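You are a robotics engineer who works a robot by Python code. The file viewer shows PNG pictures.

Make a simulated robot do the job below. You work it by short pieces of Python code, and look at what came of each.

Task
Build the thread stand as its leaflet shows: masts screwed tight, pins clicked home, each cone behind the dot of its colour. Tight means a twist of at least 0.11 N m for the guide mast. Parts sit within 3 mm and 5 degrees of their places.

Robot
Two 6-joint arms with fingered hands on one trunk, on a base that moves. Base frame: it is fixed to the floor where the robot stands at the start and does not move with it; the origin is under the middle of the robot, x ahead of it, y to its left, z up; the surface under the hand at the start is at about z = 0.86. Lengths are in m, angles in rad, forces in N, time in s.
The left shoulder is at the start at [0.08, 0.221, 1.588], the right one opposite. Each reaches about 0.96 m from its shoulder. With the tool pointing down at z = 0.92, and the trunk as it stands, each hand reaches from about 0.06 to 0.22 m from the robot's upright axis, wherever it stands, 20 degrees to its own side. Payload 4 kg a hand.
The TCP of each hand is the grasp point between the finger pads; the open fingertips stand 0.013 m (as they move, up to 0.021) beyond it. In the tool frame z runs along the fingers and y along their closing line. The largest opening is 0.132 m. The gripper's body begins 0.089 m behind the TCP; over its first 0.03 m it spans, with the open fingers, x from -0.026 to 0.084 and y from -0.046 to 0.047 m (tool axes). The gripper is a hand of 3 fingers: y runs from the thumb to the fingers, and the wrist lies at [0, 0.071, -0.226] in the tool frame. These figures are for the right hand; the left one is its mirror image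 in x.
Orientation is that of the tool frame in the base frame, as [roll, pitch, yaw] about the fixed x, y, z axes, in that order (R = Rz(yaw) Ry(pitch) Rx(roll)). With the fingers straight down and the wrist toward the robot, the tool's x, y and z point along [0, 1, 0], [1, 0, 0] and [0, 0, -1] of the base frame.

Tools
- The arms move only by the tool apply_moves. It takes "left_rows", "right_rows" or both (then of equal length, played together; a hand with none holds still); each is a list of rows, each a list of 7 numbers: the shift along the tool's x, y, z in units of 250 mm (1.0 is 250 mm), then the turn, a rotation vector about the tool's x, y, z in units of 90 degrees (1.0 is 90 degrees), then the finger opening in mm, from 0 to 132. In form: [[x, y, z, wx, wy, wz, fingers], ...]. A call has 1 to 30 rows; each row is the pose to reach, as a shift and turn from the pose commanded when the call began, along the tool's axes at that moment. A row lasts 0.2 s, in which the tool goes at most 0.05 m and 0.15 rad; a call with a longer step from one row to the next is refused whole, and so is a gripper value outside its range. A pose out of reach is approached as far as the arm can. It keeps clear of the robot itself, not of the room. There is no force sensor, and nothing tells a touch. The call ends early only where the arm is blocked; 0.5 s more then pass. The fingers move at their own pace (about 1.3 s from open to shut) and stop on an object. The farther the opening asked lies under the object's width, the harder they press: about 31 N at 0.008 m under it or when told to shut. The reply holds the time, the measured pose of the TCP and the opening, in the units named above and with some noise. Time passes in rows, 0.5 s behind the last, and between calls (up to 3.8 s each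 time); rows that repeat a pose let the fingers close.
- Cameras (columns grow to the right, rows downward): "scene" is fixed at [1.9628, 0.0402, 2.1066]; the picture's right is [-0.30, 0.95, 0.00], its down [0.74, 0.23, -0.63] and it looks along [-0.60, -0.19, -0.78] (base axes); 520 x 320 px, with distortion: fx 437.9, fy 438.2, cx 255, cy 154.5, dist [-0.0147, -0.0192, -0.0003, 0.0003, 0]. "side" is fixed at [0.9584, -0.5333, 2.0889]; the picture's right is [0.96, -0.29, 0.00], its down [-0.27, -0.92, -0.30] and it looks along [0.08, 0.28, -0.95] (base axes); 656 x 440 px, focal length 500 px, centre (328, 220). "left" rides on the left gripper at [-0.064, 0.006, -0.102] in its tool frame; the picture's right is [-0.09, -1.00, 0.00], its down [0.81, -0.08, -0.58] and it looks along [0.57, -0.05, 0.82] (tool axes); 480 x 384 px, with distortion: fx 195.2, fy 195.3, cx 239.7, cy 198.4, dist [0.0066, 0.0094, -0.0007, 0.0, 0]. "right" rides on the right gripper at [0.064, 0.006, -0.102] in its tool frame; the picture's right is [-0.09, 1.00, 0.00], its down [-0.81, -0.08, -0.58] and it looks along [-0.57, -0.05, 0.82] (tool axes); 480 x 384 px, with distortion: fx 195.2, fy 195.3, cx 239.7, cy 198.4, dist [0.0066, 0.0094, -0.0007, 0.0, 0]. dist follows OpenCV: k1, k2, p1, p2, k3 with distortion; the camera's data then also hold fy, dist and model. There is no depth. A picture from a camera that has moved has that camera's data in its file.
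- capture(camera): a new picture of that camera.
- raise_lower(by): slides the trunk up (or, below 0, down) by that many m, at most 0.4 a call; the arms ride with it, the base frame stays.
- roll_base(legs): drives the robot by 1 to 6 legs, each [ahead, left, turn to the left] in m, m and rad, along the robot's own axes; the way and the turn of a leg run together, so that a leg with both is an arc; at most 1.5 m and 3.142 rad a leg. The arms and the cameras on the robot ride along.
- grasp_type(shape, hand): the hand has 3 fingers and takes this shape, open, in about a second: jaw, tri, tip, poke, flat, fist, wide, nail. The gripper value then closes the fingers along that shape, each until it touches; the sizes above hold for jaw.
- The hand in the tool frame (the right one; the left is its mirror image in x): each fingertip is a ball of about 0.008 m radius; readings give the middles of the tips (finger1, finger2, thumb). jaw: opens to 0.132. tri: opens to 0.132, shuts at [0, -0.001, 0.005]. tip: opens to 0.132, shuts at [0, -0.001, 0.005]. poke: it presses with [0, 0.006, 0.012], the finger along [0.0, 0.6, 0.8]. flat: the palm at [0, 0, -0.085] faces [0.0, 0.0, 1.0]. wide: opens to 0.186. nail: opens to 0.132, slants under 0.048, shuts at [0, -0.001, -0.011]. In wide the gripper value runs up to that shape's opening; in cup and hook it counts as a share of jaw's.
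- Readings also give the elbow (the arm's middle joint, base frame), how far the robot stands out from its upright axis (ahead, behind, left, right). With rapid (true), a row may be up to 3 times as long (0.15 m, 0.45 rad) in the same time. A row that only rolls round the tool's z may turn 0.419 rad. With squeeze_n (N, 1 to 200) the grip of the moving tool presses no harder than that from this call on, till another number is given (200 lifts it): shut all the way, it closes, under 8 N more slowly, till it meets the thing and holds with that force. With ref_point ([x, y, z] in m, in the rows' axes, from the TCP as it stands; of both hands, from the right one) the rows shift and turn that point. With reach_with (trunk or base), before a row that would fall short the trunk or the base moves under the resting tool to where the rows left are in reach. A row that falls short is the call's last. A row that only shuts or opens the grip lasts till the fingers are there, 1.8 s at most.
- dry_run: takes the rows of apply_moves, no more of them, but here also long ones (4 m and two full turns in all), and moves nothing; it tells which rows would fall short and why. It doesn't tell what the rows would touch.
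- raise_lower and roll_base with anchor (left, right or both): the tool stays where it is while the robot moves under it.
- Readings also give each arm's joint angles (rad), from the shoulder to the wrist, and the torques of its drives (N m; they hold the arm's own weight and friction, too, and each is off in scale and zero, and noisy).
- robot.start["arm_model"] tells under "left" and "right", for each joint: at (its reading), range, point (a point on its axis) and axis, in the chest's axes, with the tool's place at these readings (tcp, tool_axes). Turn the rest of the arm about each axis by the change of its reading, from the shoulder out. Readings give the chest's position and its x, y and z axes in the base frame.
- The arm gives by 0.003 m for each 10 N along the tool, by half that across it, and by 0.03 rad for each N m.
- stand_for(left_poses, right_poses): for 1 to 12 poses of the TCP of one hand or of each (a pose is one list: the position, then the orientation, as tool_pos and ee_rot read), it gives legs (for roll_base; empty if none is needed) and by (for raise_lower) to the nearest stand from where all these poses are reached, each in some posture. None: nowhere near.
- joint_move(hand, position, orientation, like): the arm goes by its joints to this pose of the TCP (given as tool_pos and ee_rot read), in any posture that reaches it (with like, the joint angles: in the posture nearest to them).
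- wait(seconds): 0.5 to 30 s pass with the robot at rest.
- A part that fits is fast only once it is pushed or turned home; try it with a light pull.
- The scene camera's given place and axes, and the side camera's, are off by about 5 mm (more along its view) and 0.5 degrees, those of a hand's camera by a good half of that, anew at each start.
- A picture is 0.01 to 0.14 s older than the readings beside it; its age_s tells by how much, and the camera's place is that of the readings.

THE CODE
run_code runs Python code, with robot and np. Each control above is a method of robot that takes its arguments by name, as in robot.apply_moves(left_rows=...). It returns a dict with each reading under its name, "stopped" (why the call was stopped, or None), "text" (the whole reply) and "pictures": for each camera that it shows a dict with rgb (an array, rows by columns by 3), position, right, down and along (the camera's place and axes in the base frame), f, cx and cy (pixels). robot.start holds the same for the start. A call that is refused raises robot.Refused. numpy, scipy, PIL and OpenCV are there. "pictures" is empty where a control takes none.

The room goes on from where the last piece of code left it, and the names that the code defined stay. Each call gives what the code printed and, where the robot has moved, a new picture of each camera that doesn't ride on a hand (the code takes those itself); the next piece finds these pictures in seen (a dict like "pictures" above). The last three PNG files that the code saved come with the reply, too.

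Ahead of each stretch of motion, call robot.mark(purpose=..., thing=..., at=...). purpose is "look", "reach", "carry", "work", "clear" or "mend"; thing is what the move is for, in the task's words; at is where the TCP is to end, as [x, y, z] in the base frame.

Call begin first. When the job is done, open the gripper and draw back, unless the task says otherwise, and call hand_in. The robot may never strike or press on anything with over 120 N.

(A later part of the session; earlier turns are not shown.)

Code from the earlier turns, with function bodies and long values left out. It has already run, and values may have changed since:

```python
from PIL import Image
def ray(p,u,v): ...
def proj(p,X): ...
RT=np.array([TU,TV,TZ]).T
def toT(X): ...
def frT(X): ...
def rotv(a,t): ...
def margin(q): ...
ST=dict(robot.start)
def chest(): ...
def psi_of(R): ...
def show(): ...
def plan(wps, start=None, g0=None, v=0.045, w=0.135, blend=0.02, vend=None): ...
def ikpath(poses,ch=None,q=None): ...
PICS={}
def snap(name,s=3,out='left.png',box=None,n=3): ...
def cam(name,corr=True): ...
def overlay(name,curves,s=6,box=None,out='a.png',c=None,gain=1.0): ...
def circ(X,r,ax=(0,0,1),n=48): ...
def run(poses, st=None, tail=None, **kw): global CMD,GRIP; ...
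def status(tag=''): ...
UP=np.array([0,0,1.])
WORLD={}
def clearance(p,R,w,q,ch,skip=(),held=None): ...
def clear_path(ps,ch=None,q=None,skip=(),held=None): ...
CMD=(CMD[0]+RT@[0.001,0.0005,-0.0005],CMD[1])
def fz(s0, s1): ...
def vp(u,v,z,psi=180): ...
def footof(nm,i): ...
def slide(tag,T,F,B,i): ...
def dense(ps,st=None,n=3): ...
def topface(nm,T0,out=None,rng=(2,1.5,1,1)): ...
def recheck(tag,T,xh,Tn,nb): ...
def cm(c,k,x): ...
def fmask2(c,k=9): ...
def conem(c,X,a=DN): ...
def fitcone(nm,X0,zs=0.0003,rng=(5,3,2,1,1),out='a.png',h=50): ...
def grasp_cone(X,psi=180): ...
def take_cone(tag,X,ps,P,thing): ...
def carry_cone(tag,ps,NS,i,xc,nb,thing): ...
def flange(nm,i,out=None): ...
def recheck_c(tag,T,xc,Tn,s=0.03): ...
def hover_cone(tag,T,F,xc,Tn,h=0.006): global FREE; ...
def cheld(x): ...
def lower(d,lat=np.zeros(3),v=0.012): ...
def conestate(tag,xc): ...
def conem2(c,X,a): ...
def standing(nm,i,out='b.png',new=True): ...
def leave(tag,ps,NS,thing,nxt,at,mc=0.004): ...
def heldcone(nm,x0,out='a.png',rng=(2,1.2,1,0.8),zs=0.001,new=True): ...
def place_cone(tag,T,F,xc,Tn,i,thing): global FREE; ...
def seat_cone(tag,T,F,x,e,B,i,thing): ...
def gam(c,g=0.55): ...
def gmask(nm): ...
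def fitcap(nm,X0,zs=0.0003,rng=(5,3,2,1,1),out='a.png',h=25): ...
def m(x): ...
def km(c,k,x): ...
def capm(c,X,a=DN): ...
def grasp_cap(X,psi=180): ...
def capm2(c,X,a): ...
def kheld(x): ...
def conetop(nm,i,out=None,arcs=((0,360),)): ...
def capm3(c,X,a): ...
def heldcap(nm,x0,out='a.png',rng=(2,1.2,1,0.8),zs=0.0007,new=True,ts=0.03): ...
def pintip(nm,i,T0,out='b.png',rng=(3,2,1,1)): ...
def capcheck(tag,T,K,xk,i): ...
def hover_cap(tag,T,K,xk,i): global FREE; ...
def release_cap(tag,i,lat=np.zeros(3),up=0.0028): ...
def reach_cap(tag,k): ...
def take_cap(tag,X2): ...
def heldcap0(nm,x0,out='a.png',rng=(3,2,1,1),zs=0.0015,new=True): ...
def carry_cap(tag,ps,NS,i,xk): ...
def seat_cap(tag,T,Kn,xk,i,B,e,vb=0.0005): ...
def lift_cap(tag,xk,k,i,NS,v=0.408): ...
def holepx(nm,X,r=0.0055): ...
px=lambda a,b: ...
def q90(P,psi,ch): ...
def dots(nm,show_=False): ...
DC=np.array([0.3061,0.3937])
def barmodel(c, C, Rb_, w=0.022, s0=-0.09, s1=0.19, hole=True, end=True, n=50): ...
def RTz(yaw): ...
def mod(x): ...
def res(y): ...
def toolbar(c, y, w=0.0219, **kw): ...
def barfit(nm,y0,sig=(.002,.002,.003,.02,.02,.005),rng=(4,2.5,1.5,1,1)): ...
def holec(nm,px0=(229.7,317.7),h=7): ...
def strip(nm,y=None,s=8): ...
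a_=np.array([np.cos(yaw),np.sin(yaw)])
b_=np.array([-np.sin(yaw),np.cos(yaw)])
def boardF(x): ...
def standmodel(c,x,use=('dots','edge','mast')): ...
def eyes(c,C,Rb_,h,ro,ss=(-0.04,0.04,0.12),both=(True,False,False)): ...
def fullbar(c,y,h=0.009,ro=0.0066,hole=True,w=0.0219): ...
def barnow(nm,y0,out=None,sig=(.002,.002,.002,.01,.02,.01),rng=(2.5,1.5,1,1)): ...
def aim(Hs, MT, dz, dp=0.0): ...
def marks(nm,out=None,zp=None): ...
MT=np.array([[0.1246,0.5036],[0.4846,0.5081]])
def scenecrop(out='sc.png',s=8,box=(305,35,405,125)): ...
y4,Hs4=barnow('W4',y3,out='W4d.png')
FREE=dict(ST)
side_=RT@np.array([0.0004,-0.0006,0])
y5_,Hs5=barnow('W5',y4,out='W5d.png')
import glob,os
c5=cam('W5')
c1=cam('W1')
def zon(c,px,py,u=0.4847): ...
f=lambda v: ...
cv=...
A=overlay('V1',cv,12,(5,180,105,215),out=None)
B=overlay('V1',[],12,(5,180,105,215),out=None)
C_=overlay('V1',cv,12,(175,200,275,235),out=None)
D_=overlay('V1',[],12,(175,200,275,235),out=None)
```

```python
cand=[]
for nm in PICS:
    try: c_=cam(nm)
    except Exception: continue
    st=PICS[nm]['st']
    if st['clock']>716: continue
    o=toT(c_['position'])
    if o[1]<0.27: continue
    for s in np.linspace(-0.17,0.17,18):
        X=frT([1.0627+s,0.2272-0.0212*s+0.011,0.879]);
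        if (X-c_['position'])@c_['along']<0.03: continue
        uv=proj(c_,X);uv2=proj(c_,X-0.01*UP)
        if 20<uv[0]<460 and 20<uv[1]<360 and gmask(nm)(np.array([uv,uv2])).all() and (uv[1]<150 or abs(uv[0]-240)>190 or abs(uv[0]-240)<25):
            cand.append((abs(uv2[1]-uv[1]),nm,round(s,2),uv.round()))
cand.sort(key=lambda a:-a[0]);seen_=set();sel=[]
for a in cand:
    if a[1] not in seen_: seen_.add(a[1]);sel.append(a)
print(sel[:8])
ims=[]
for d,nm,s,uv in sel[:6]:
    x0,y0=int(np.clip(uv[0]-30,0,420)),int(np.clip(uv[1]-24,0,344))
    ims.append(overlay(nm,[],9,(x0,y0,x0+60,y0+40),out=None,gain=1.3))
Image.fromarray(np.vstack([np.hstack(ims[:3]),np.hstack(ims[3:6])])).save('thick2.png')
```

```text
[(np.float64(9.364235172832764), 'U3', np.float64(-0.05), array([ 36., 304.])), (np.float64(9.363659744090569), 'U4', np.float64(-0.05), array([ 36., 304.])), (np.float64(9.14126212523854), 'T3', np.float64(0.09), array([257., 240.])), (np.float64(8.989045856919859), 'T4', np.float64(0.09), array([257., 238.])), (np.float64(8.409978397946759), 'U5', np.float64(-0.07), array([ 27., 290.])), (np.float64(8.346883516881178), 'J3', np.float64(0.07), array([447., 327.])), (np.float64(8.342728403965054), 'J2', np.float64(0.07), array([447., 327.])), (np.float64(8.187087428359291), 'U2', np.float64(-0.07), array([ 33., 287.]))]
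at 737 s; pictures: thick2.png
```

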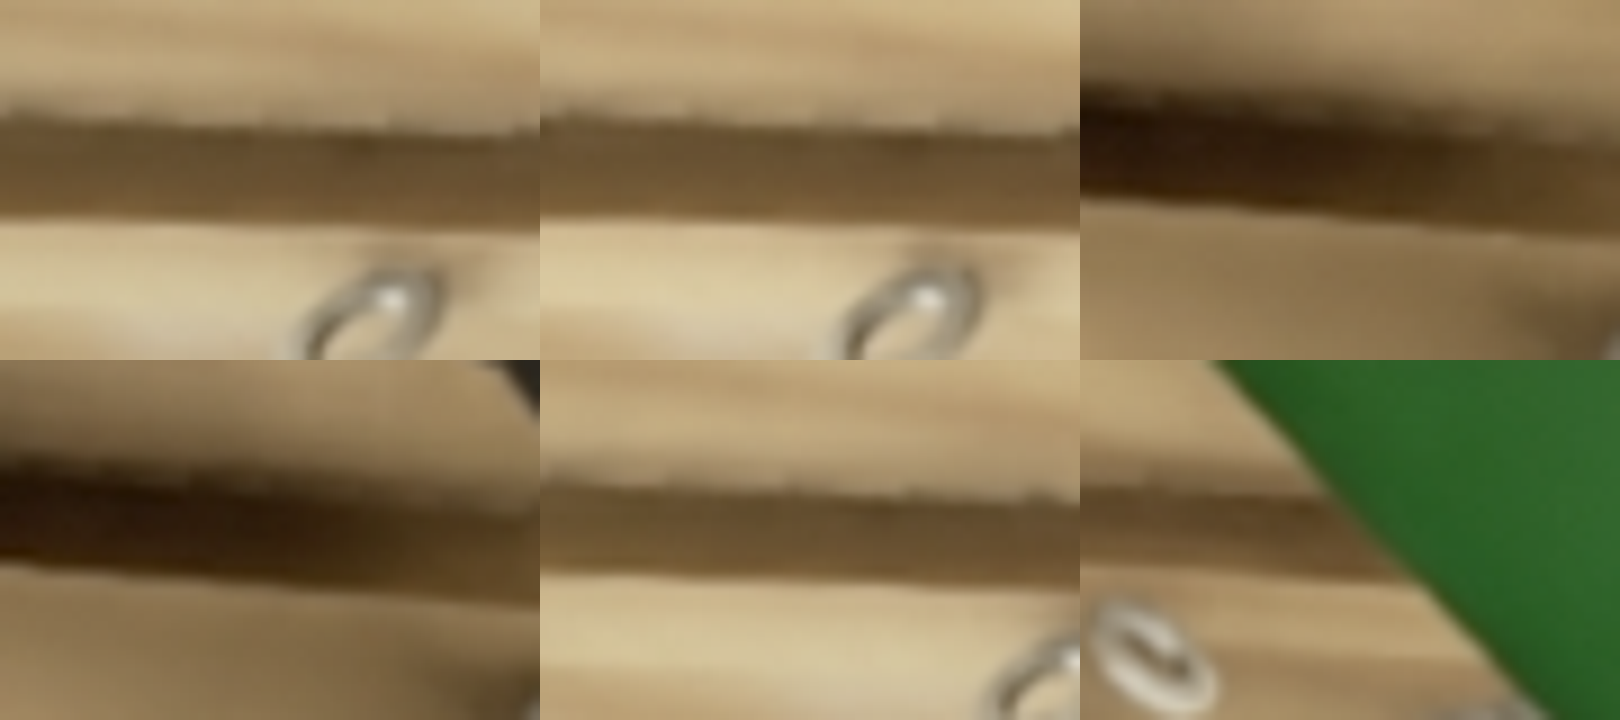

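```python
barpts=np.array([[0.3048+s,0.5065+0.0125*s+t,z] for s in np.arange(-0.195,0.196,0.003) for t in(-0.011,0,0.011) for z in(1.0655,1.0775)]+[[0.3048+s+d,0.5065+0.0125*s,z] for s in(-.12,-.04,.04,.12) for d in(-.007,0,.007) for z in(1.085,1.092)])
from scipy.spatial import cKDTree
WORLD['barS']=cKDTree(barpts)
P_e=CMD[0]+0.0035*UP
end=vp(0.27,0.38,1.22,262)
psx=plan([(P_e+0.045*UP,CMD[1],46),(*end,60)],start=(P_e,CMD[1]),g0=44,blend=0.02,v=0.04)
for p,R,g in psx: print(toT(p),round(psi_of(R),1),round(g))
Qs,E=ikpath(psx,chest(),None);print(np.round(Qs[-1],2),E.max(),min(margin(q_) for q_ in Qs))
print([clearance(p,R,g,q_,chest()) for (p,R,g),q_ in zip(psx,Qs)])
```

```text
[0.3065 0.5046 1.0999] -90.1 45
[0.3041 0.4965 1.1314] -90.6 47
[0.2966 0.4707 1.1518] -92.3 50
[0.2889 0.4444 1.1716] -93.9 53
[0.2812 0.4181 1.1913] -95.6 56
[0.2735 0.3918 1.2111] -97.3 59
[0.27 0.38 1.22] -98.0 60
[ 1.83  0.41  0.    1.91  0.37 -1.7   2.71] 6.115614122703646e-06 0.034610874568178795
[(0.0165, 'barS'), (0.0418, 'barS'), (0.0526, 'barS'), (0.0736, 'barS'), (0.0911, 'leaflet'), (0.0874, 'leaflet'), (0.0889, 'leaflet')]
at 737 s; pictures: none, as the robot has not moved
```

```python
end=vp(0.32,0.39,1.23,268)
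psx=plan([(P_e+0.045*UP,CMD[1],46),(*end,60)],start=(P_e,CMD[1]),g0=44,blend=0.02,v=0.04)
info,q=clear_path(dense(psx));print(info,np.round(q,2));assert info['err']<1e-3 and info['margin']>0.05
robot.mark(purpose="clear",thing="guide bar",at=list(map(float,end[0])))
run([(P_e,CMD[1],0)],CMD,tail=44);status()
snap('X0',out=None);yX,HsX=barnow('X0',y5_,out='X0d.png',sig=(.002,.002,.004,.01,.02,.01),rng=(4,2.5,1.5,1,1))
assert ST['left_grip_width']>0.035
run(psx,CMD);status();show()
snap('X1',s=2,out='X1.png');scenecrop('sc7.png',s=8,box=(280,30,410,160))
```

```text
{'n': 18, 'err': 0.0, 'margin': 0.12, 'q4': 1.3, 'clear': (-0.0034, 'barS'), 'at': 0} [ 1.71  0.4   0.    1.97  0.24 -1.7   2.88]
 psi -90.0 TCP [0.3046 0.5059 1.082 ] lag mm [-2.   1.3  0.7] rot lag [-0.004  -0.002   0.0021] tau [7.03, -0.17, 0.79, -0.11] w 0.0429 tips [[-12.0, 29.0, 5.2], [12.4, 29.6, 5.0], [0.4, -30.6, 3.4]]
X0 [ 0.0008 -0.0019  0.0039 -0.0118  0.008   0.0225] [0.0001 0.     0.0001 0.0003 0.0008 0.0085] (154, 160, 0.25) 
  holes (top) [array([0.1254, 0.5049, 1.0767]), array([0.4854, 0.5092, 1.0787])]
 psi -91.9 TCP [0.3165 0.391  1.2291] lag mm [-3.5  1.  -0.9] rot lag [ 0.0035 -0.0041  0.0015] tau [5.73, -0.03, 0.81, -0.07] w 0.0598 tips [[-11.0, 38.3, 4.6], [12.1, 37.3, 4.1], [0.7, -38.4, 3.9]]
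t 739.9 TCP(T) [0.3165 0.391  1.2291] psi -91.9 z(T) [ 0.0041  0.0035 -1.    ] grip 0.0598 stand [ 0.436 -0.336 11.264] chest z 1.5702
  q [1.73, 0.398, 0.0, 1.962, 0.257, -1.693, 2.871] tau [2.52, 16.83, -0.34, 5.73, -0.03, 0.81, -0.07]
at 740 s; pictures: scene, side, X0d.png, X1.png, sc7.png
```

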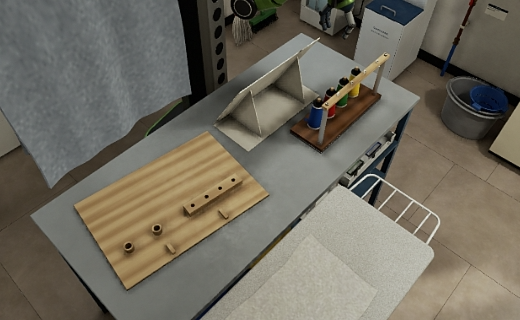

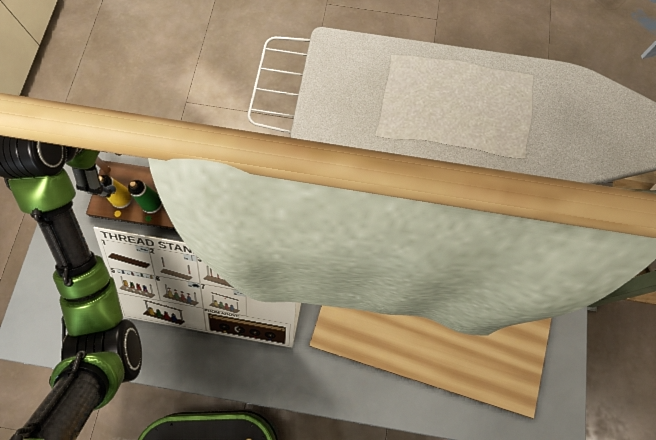

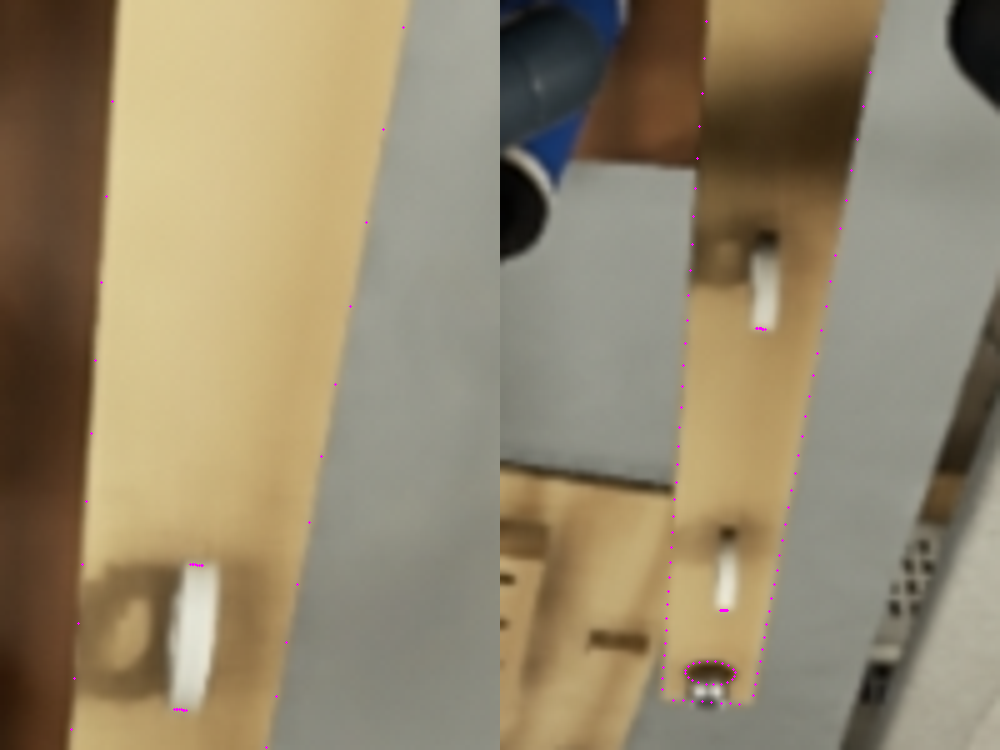

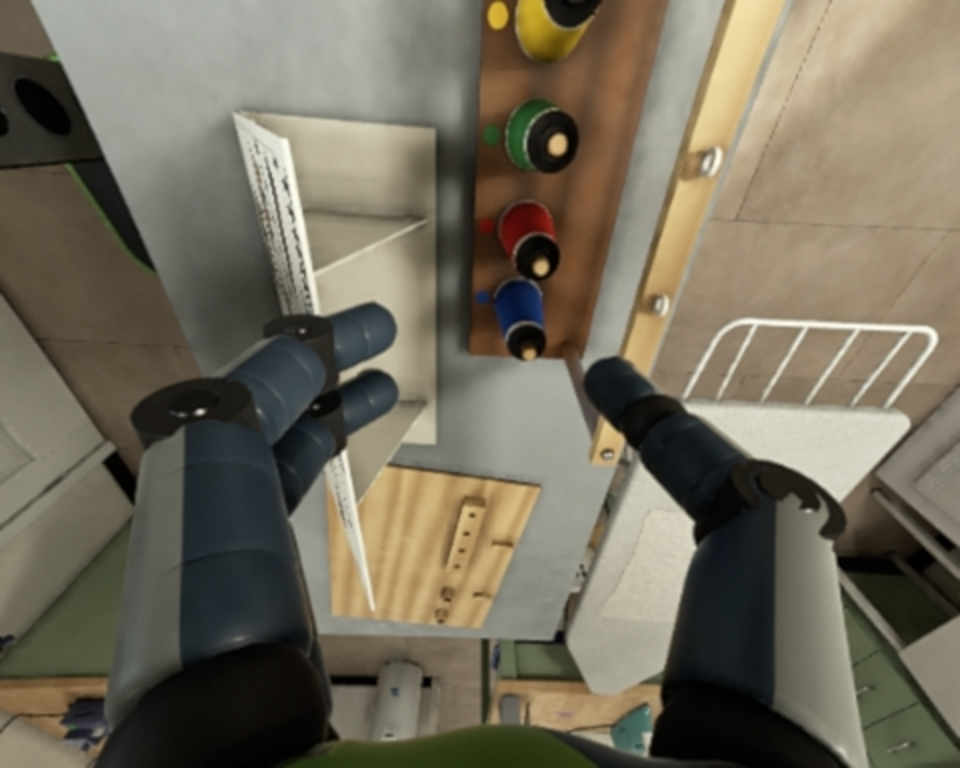

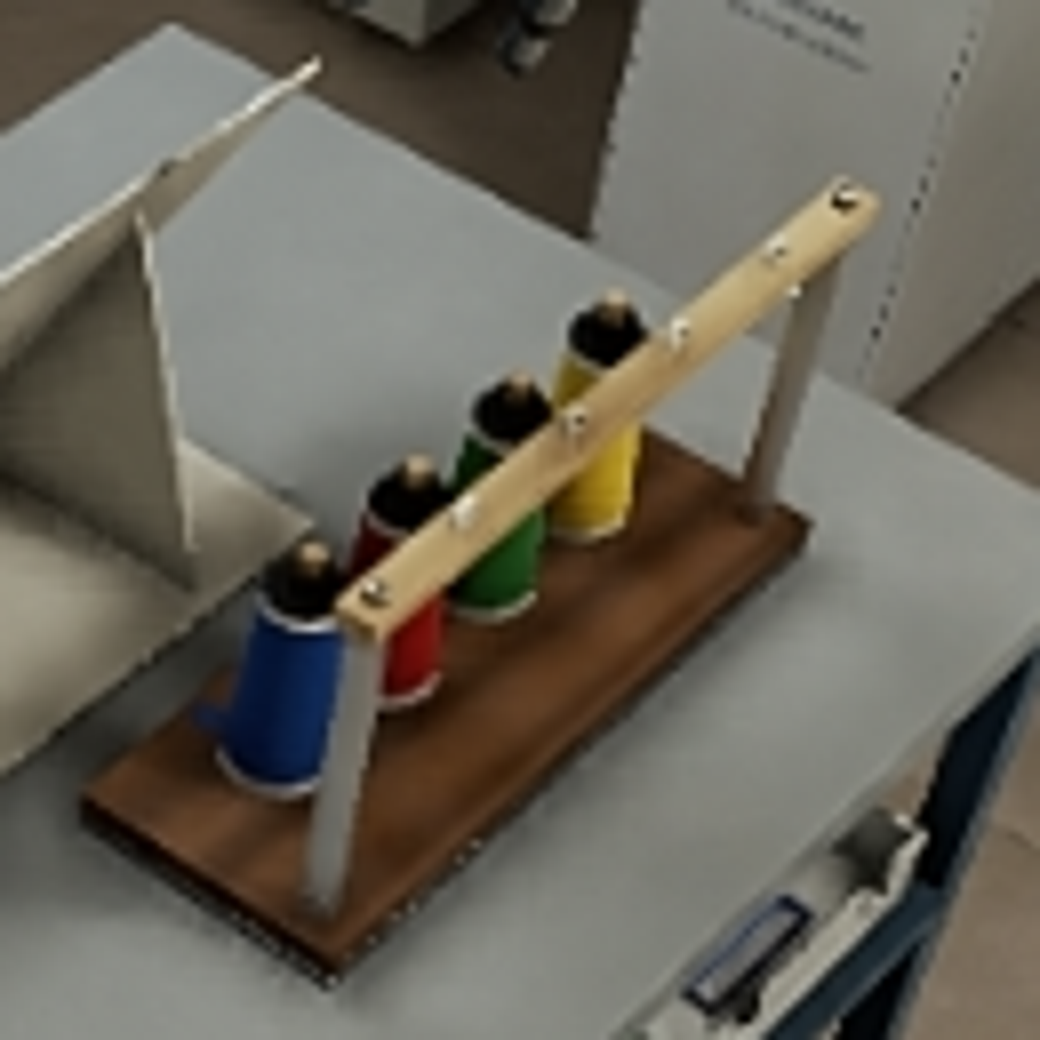

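```python
def avg(camn,n=6): return np.mean([robot.capture(camera=camn)['pictures'][camn]['rgb'].astype(float) for _ in range(n)],0).round().astype(np.uint8)
sd_=avg('side');sc_=avg('scene')
im=Image.fromarray(sd_).crop((85,215,305,355));im.resize((im.width*7,im.height*7),Image.BICUBIC).save('leaf_end.png')
s0=robot.start['pictures']['scene']['rgb']
im=Image.fromarray(np.vstack([s0,sc_]));im.resize((im.width*2,im.height*2),Image.BICUBIC).save('start_end.png')
c=cam('X1')
def mX(x): 
    Rb_=RTz(x[3])@rotv([0,1,0],x[4]);return barmodel(c,frT(x[:3]),Rb_,0.0219,s0=-0.10,s1=0.06,hole=True,end=True,n=30)
overlay('X1',[a for a,_ in mX([0.3050,0.5066,1.0775,0.0125,0])]+[circ(frT([*(DC+a_*s+b_*0.0424),1.015]),0.006) for s in(-0.04,0.04,0.12)],5,(220,0,420,250),out='X1b.png');
```

```text
at 740 s; pictures: leaf_end.png, start_end.png, X1b.png
```

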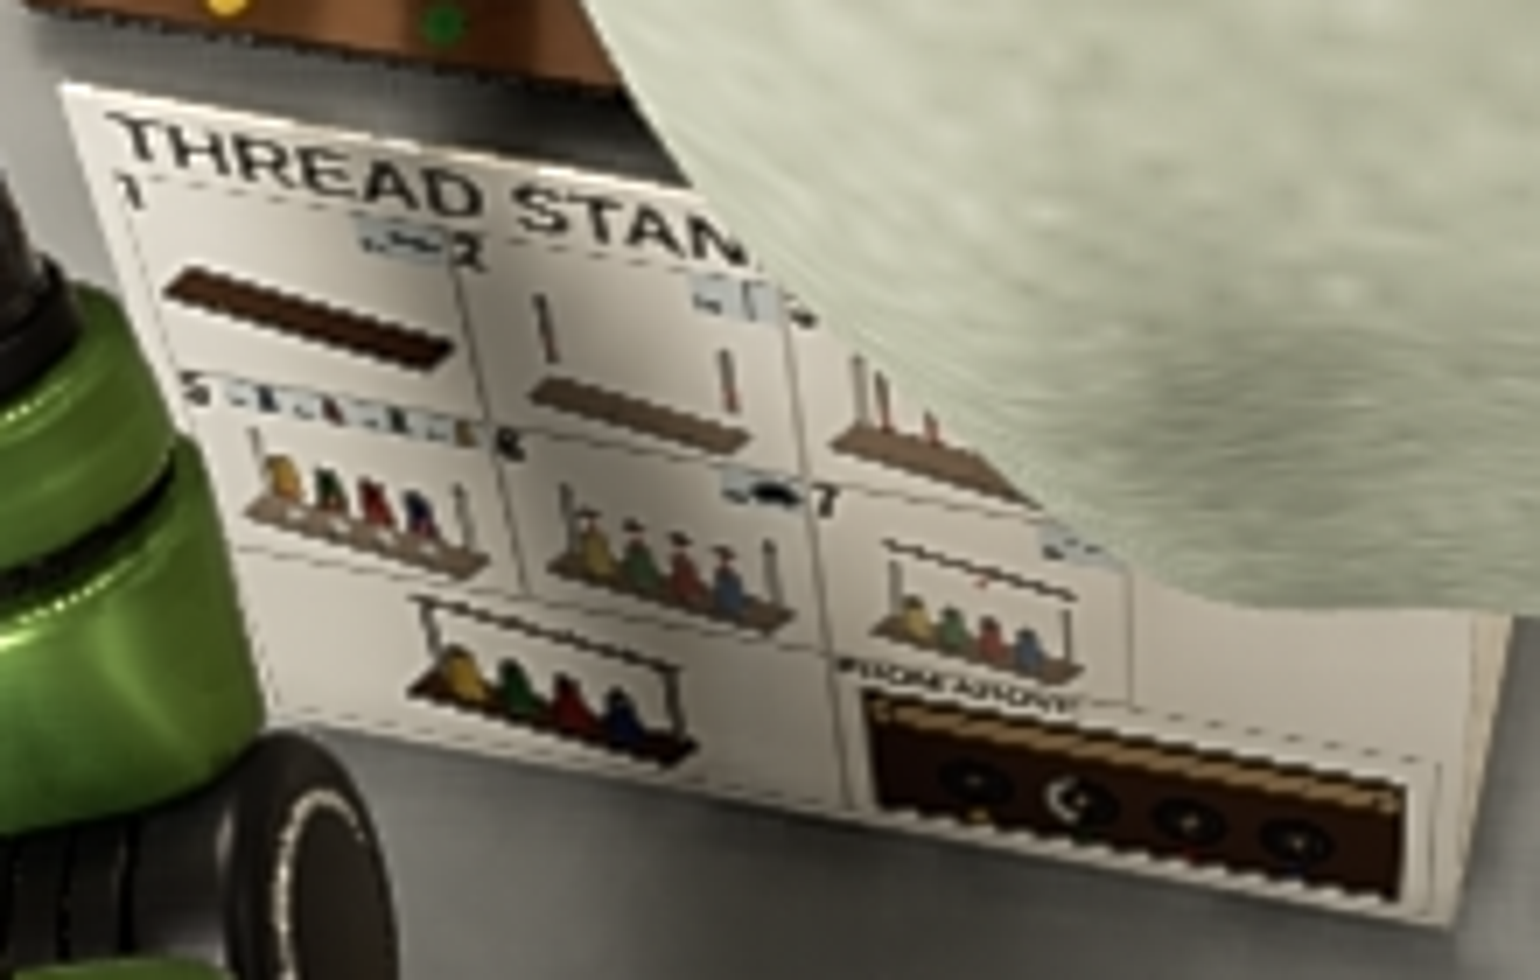

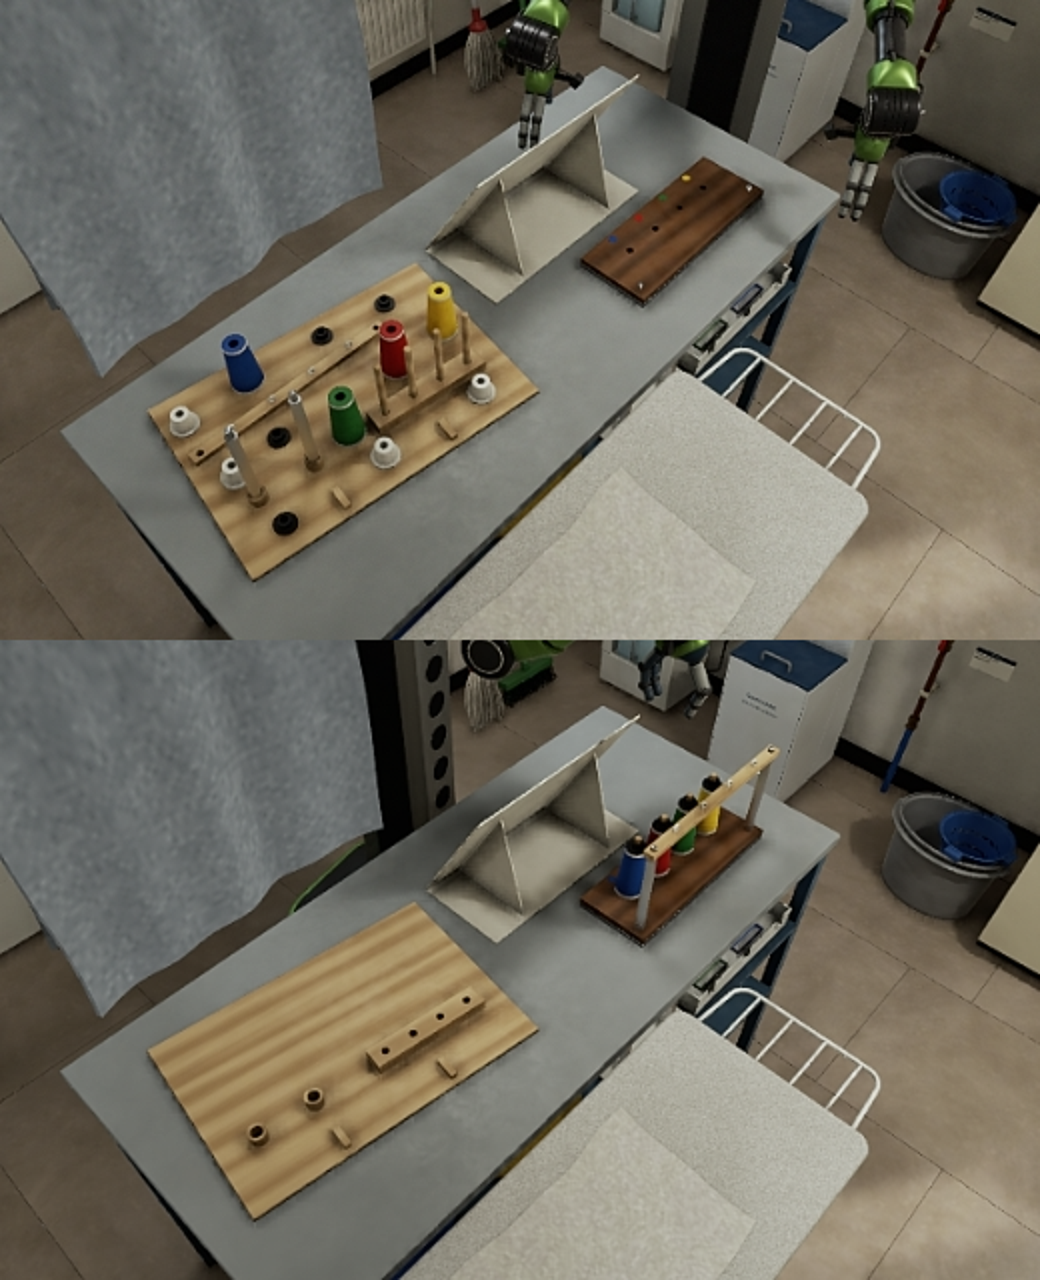

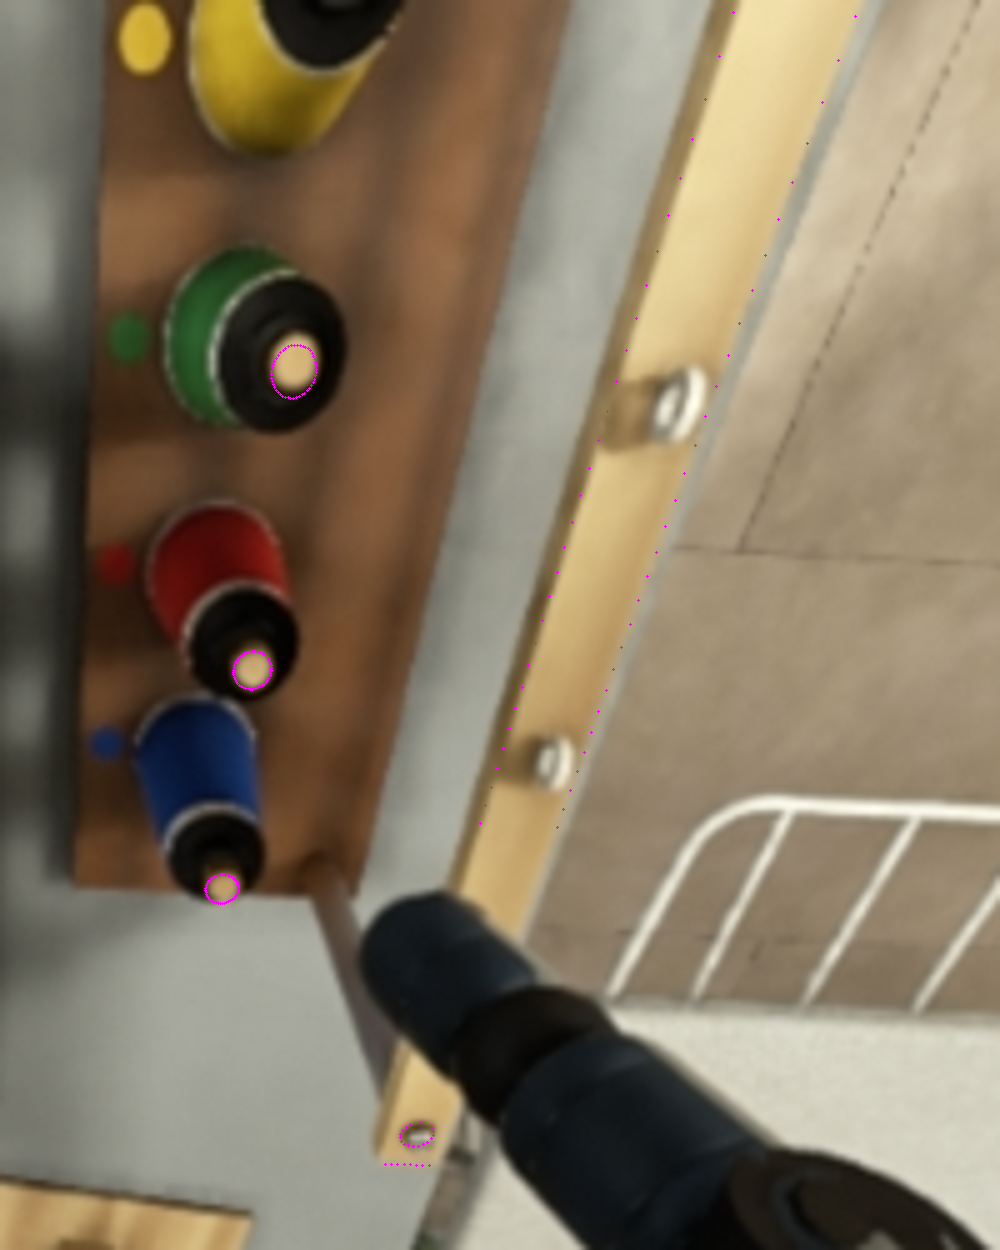

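Request:
hand_in()

```text
Handed in.
```

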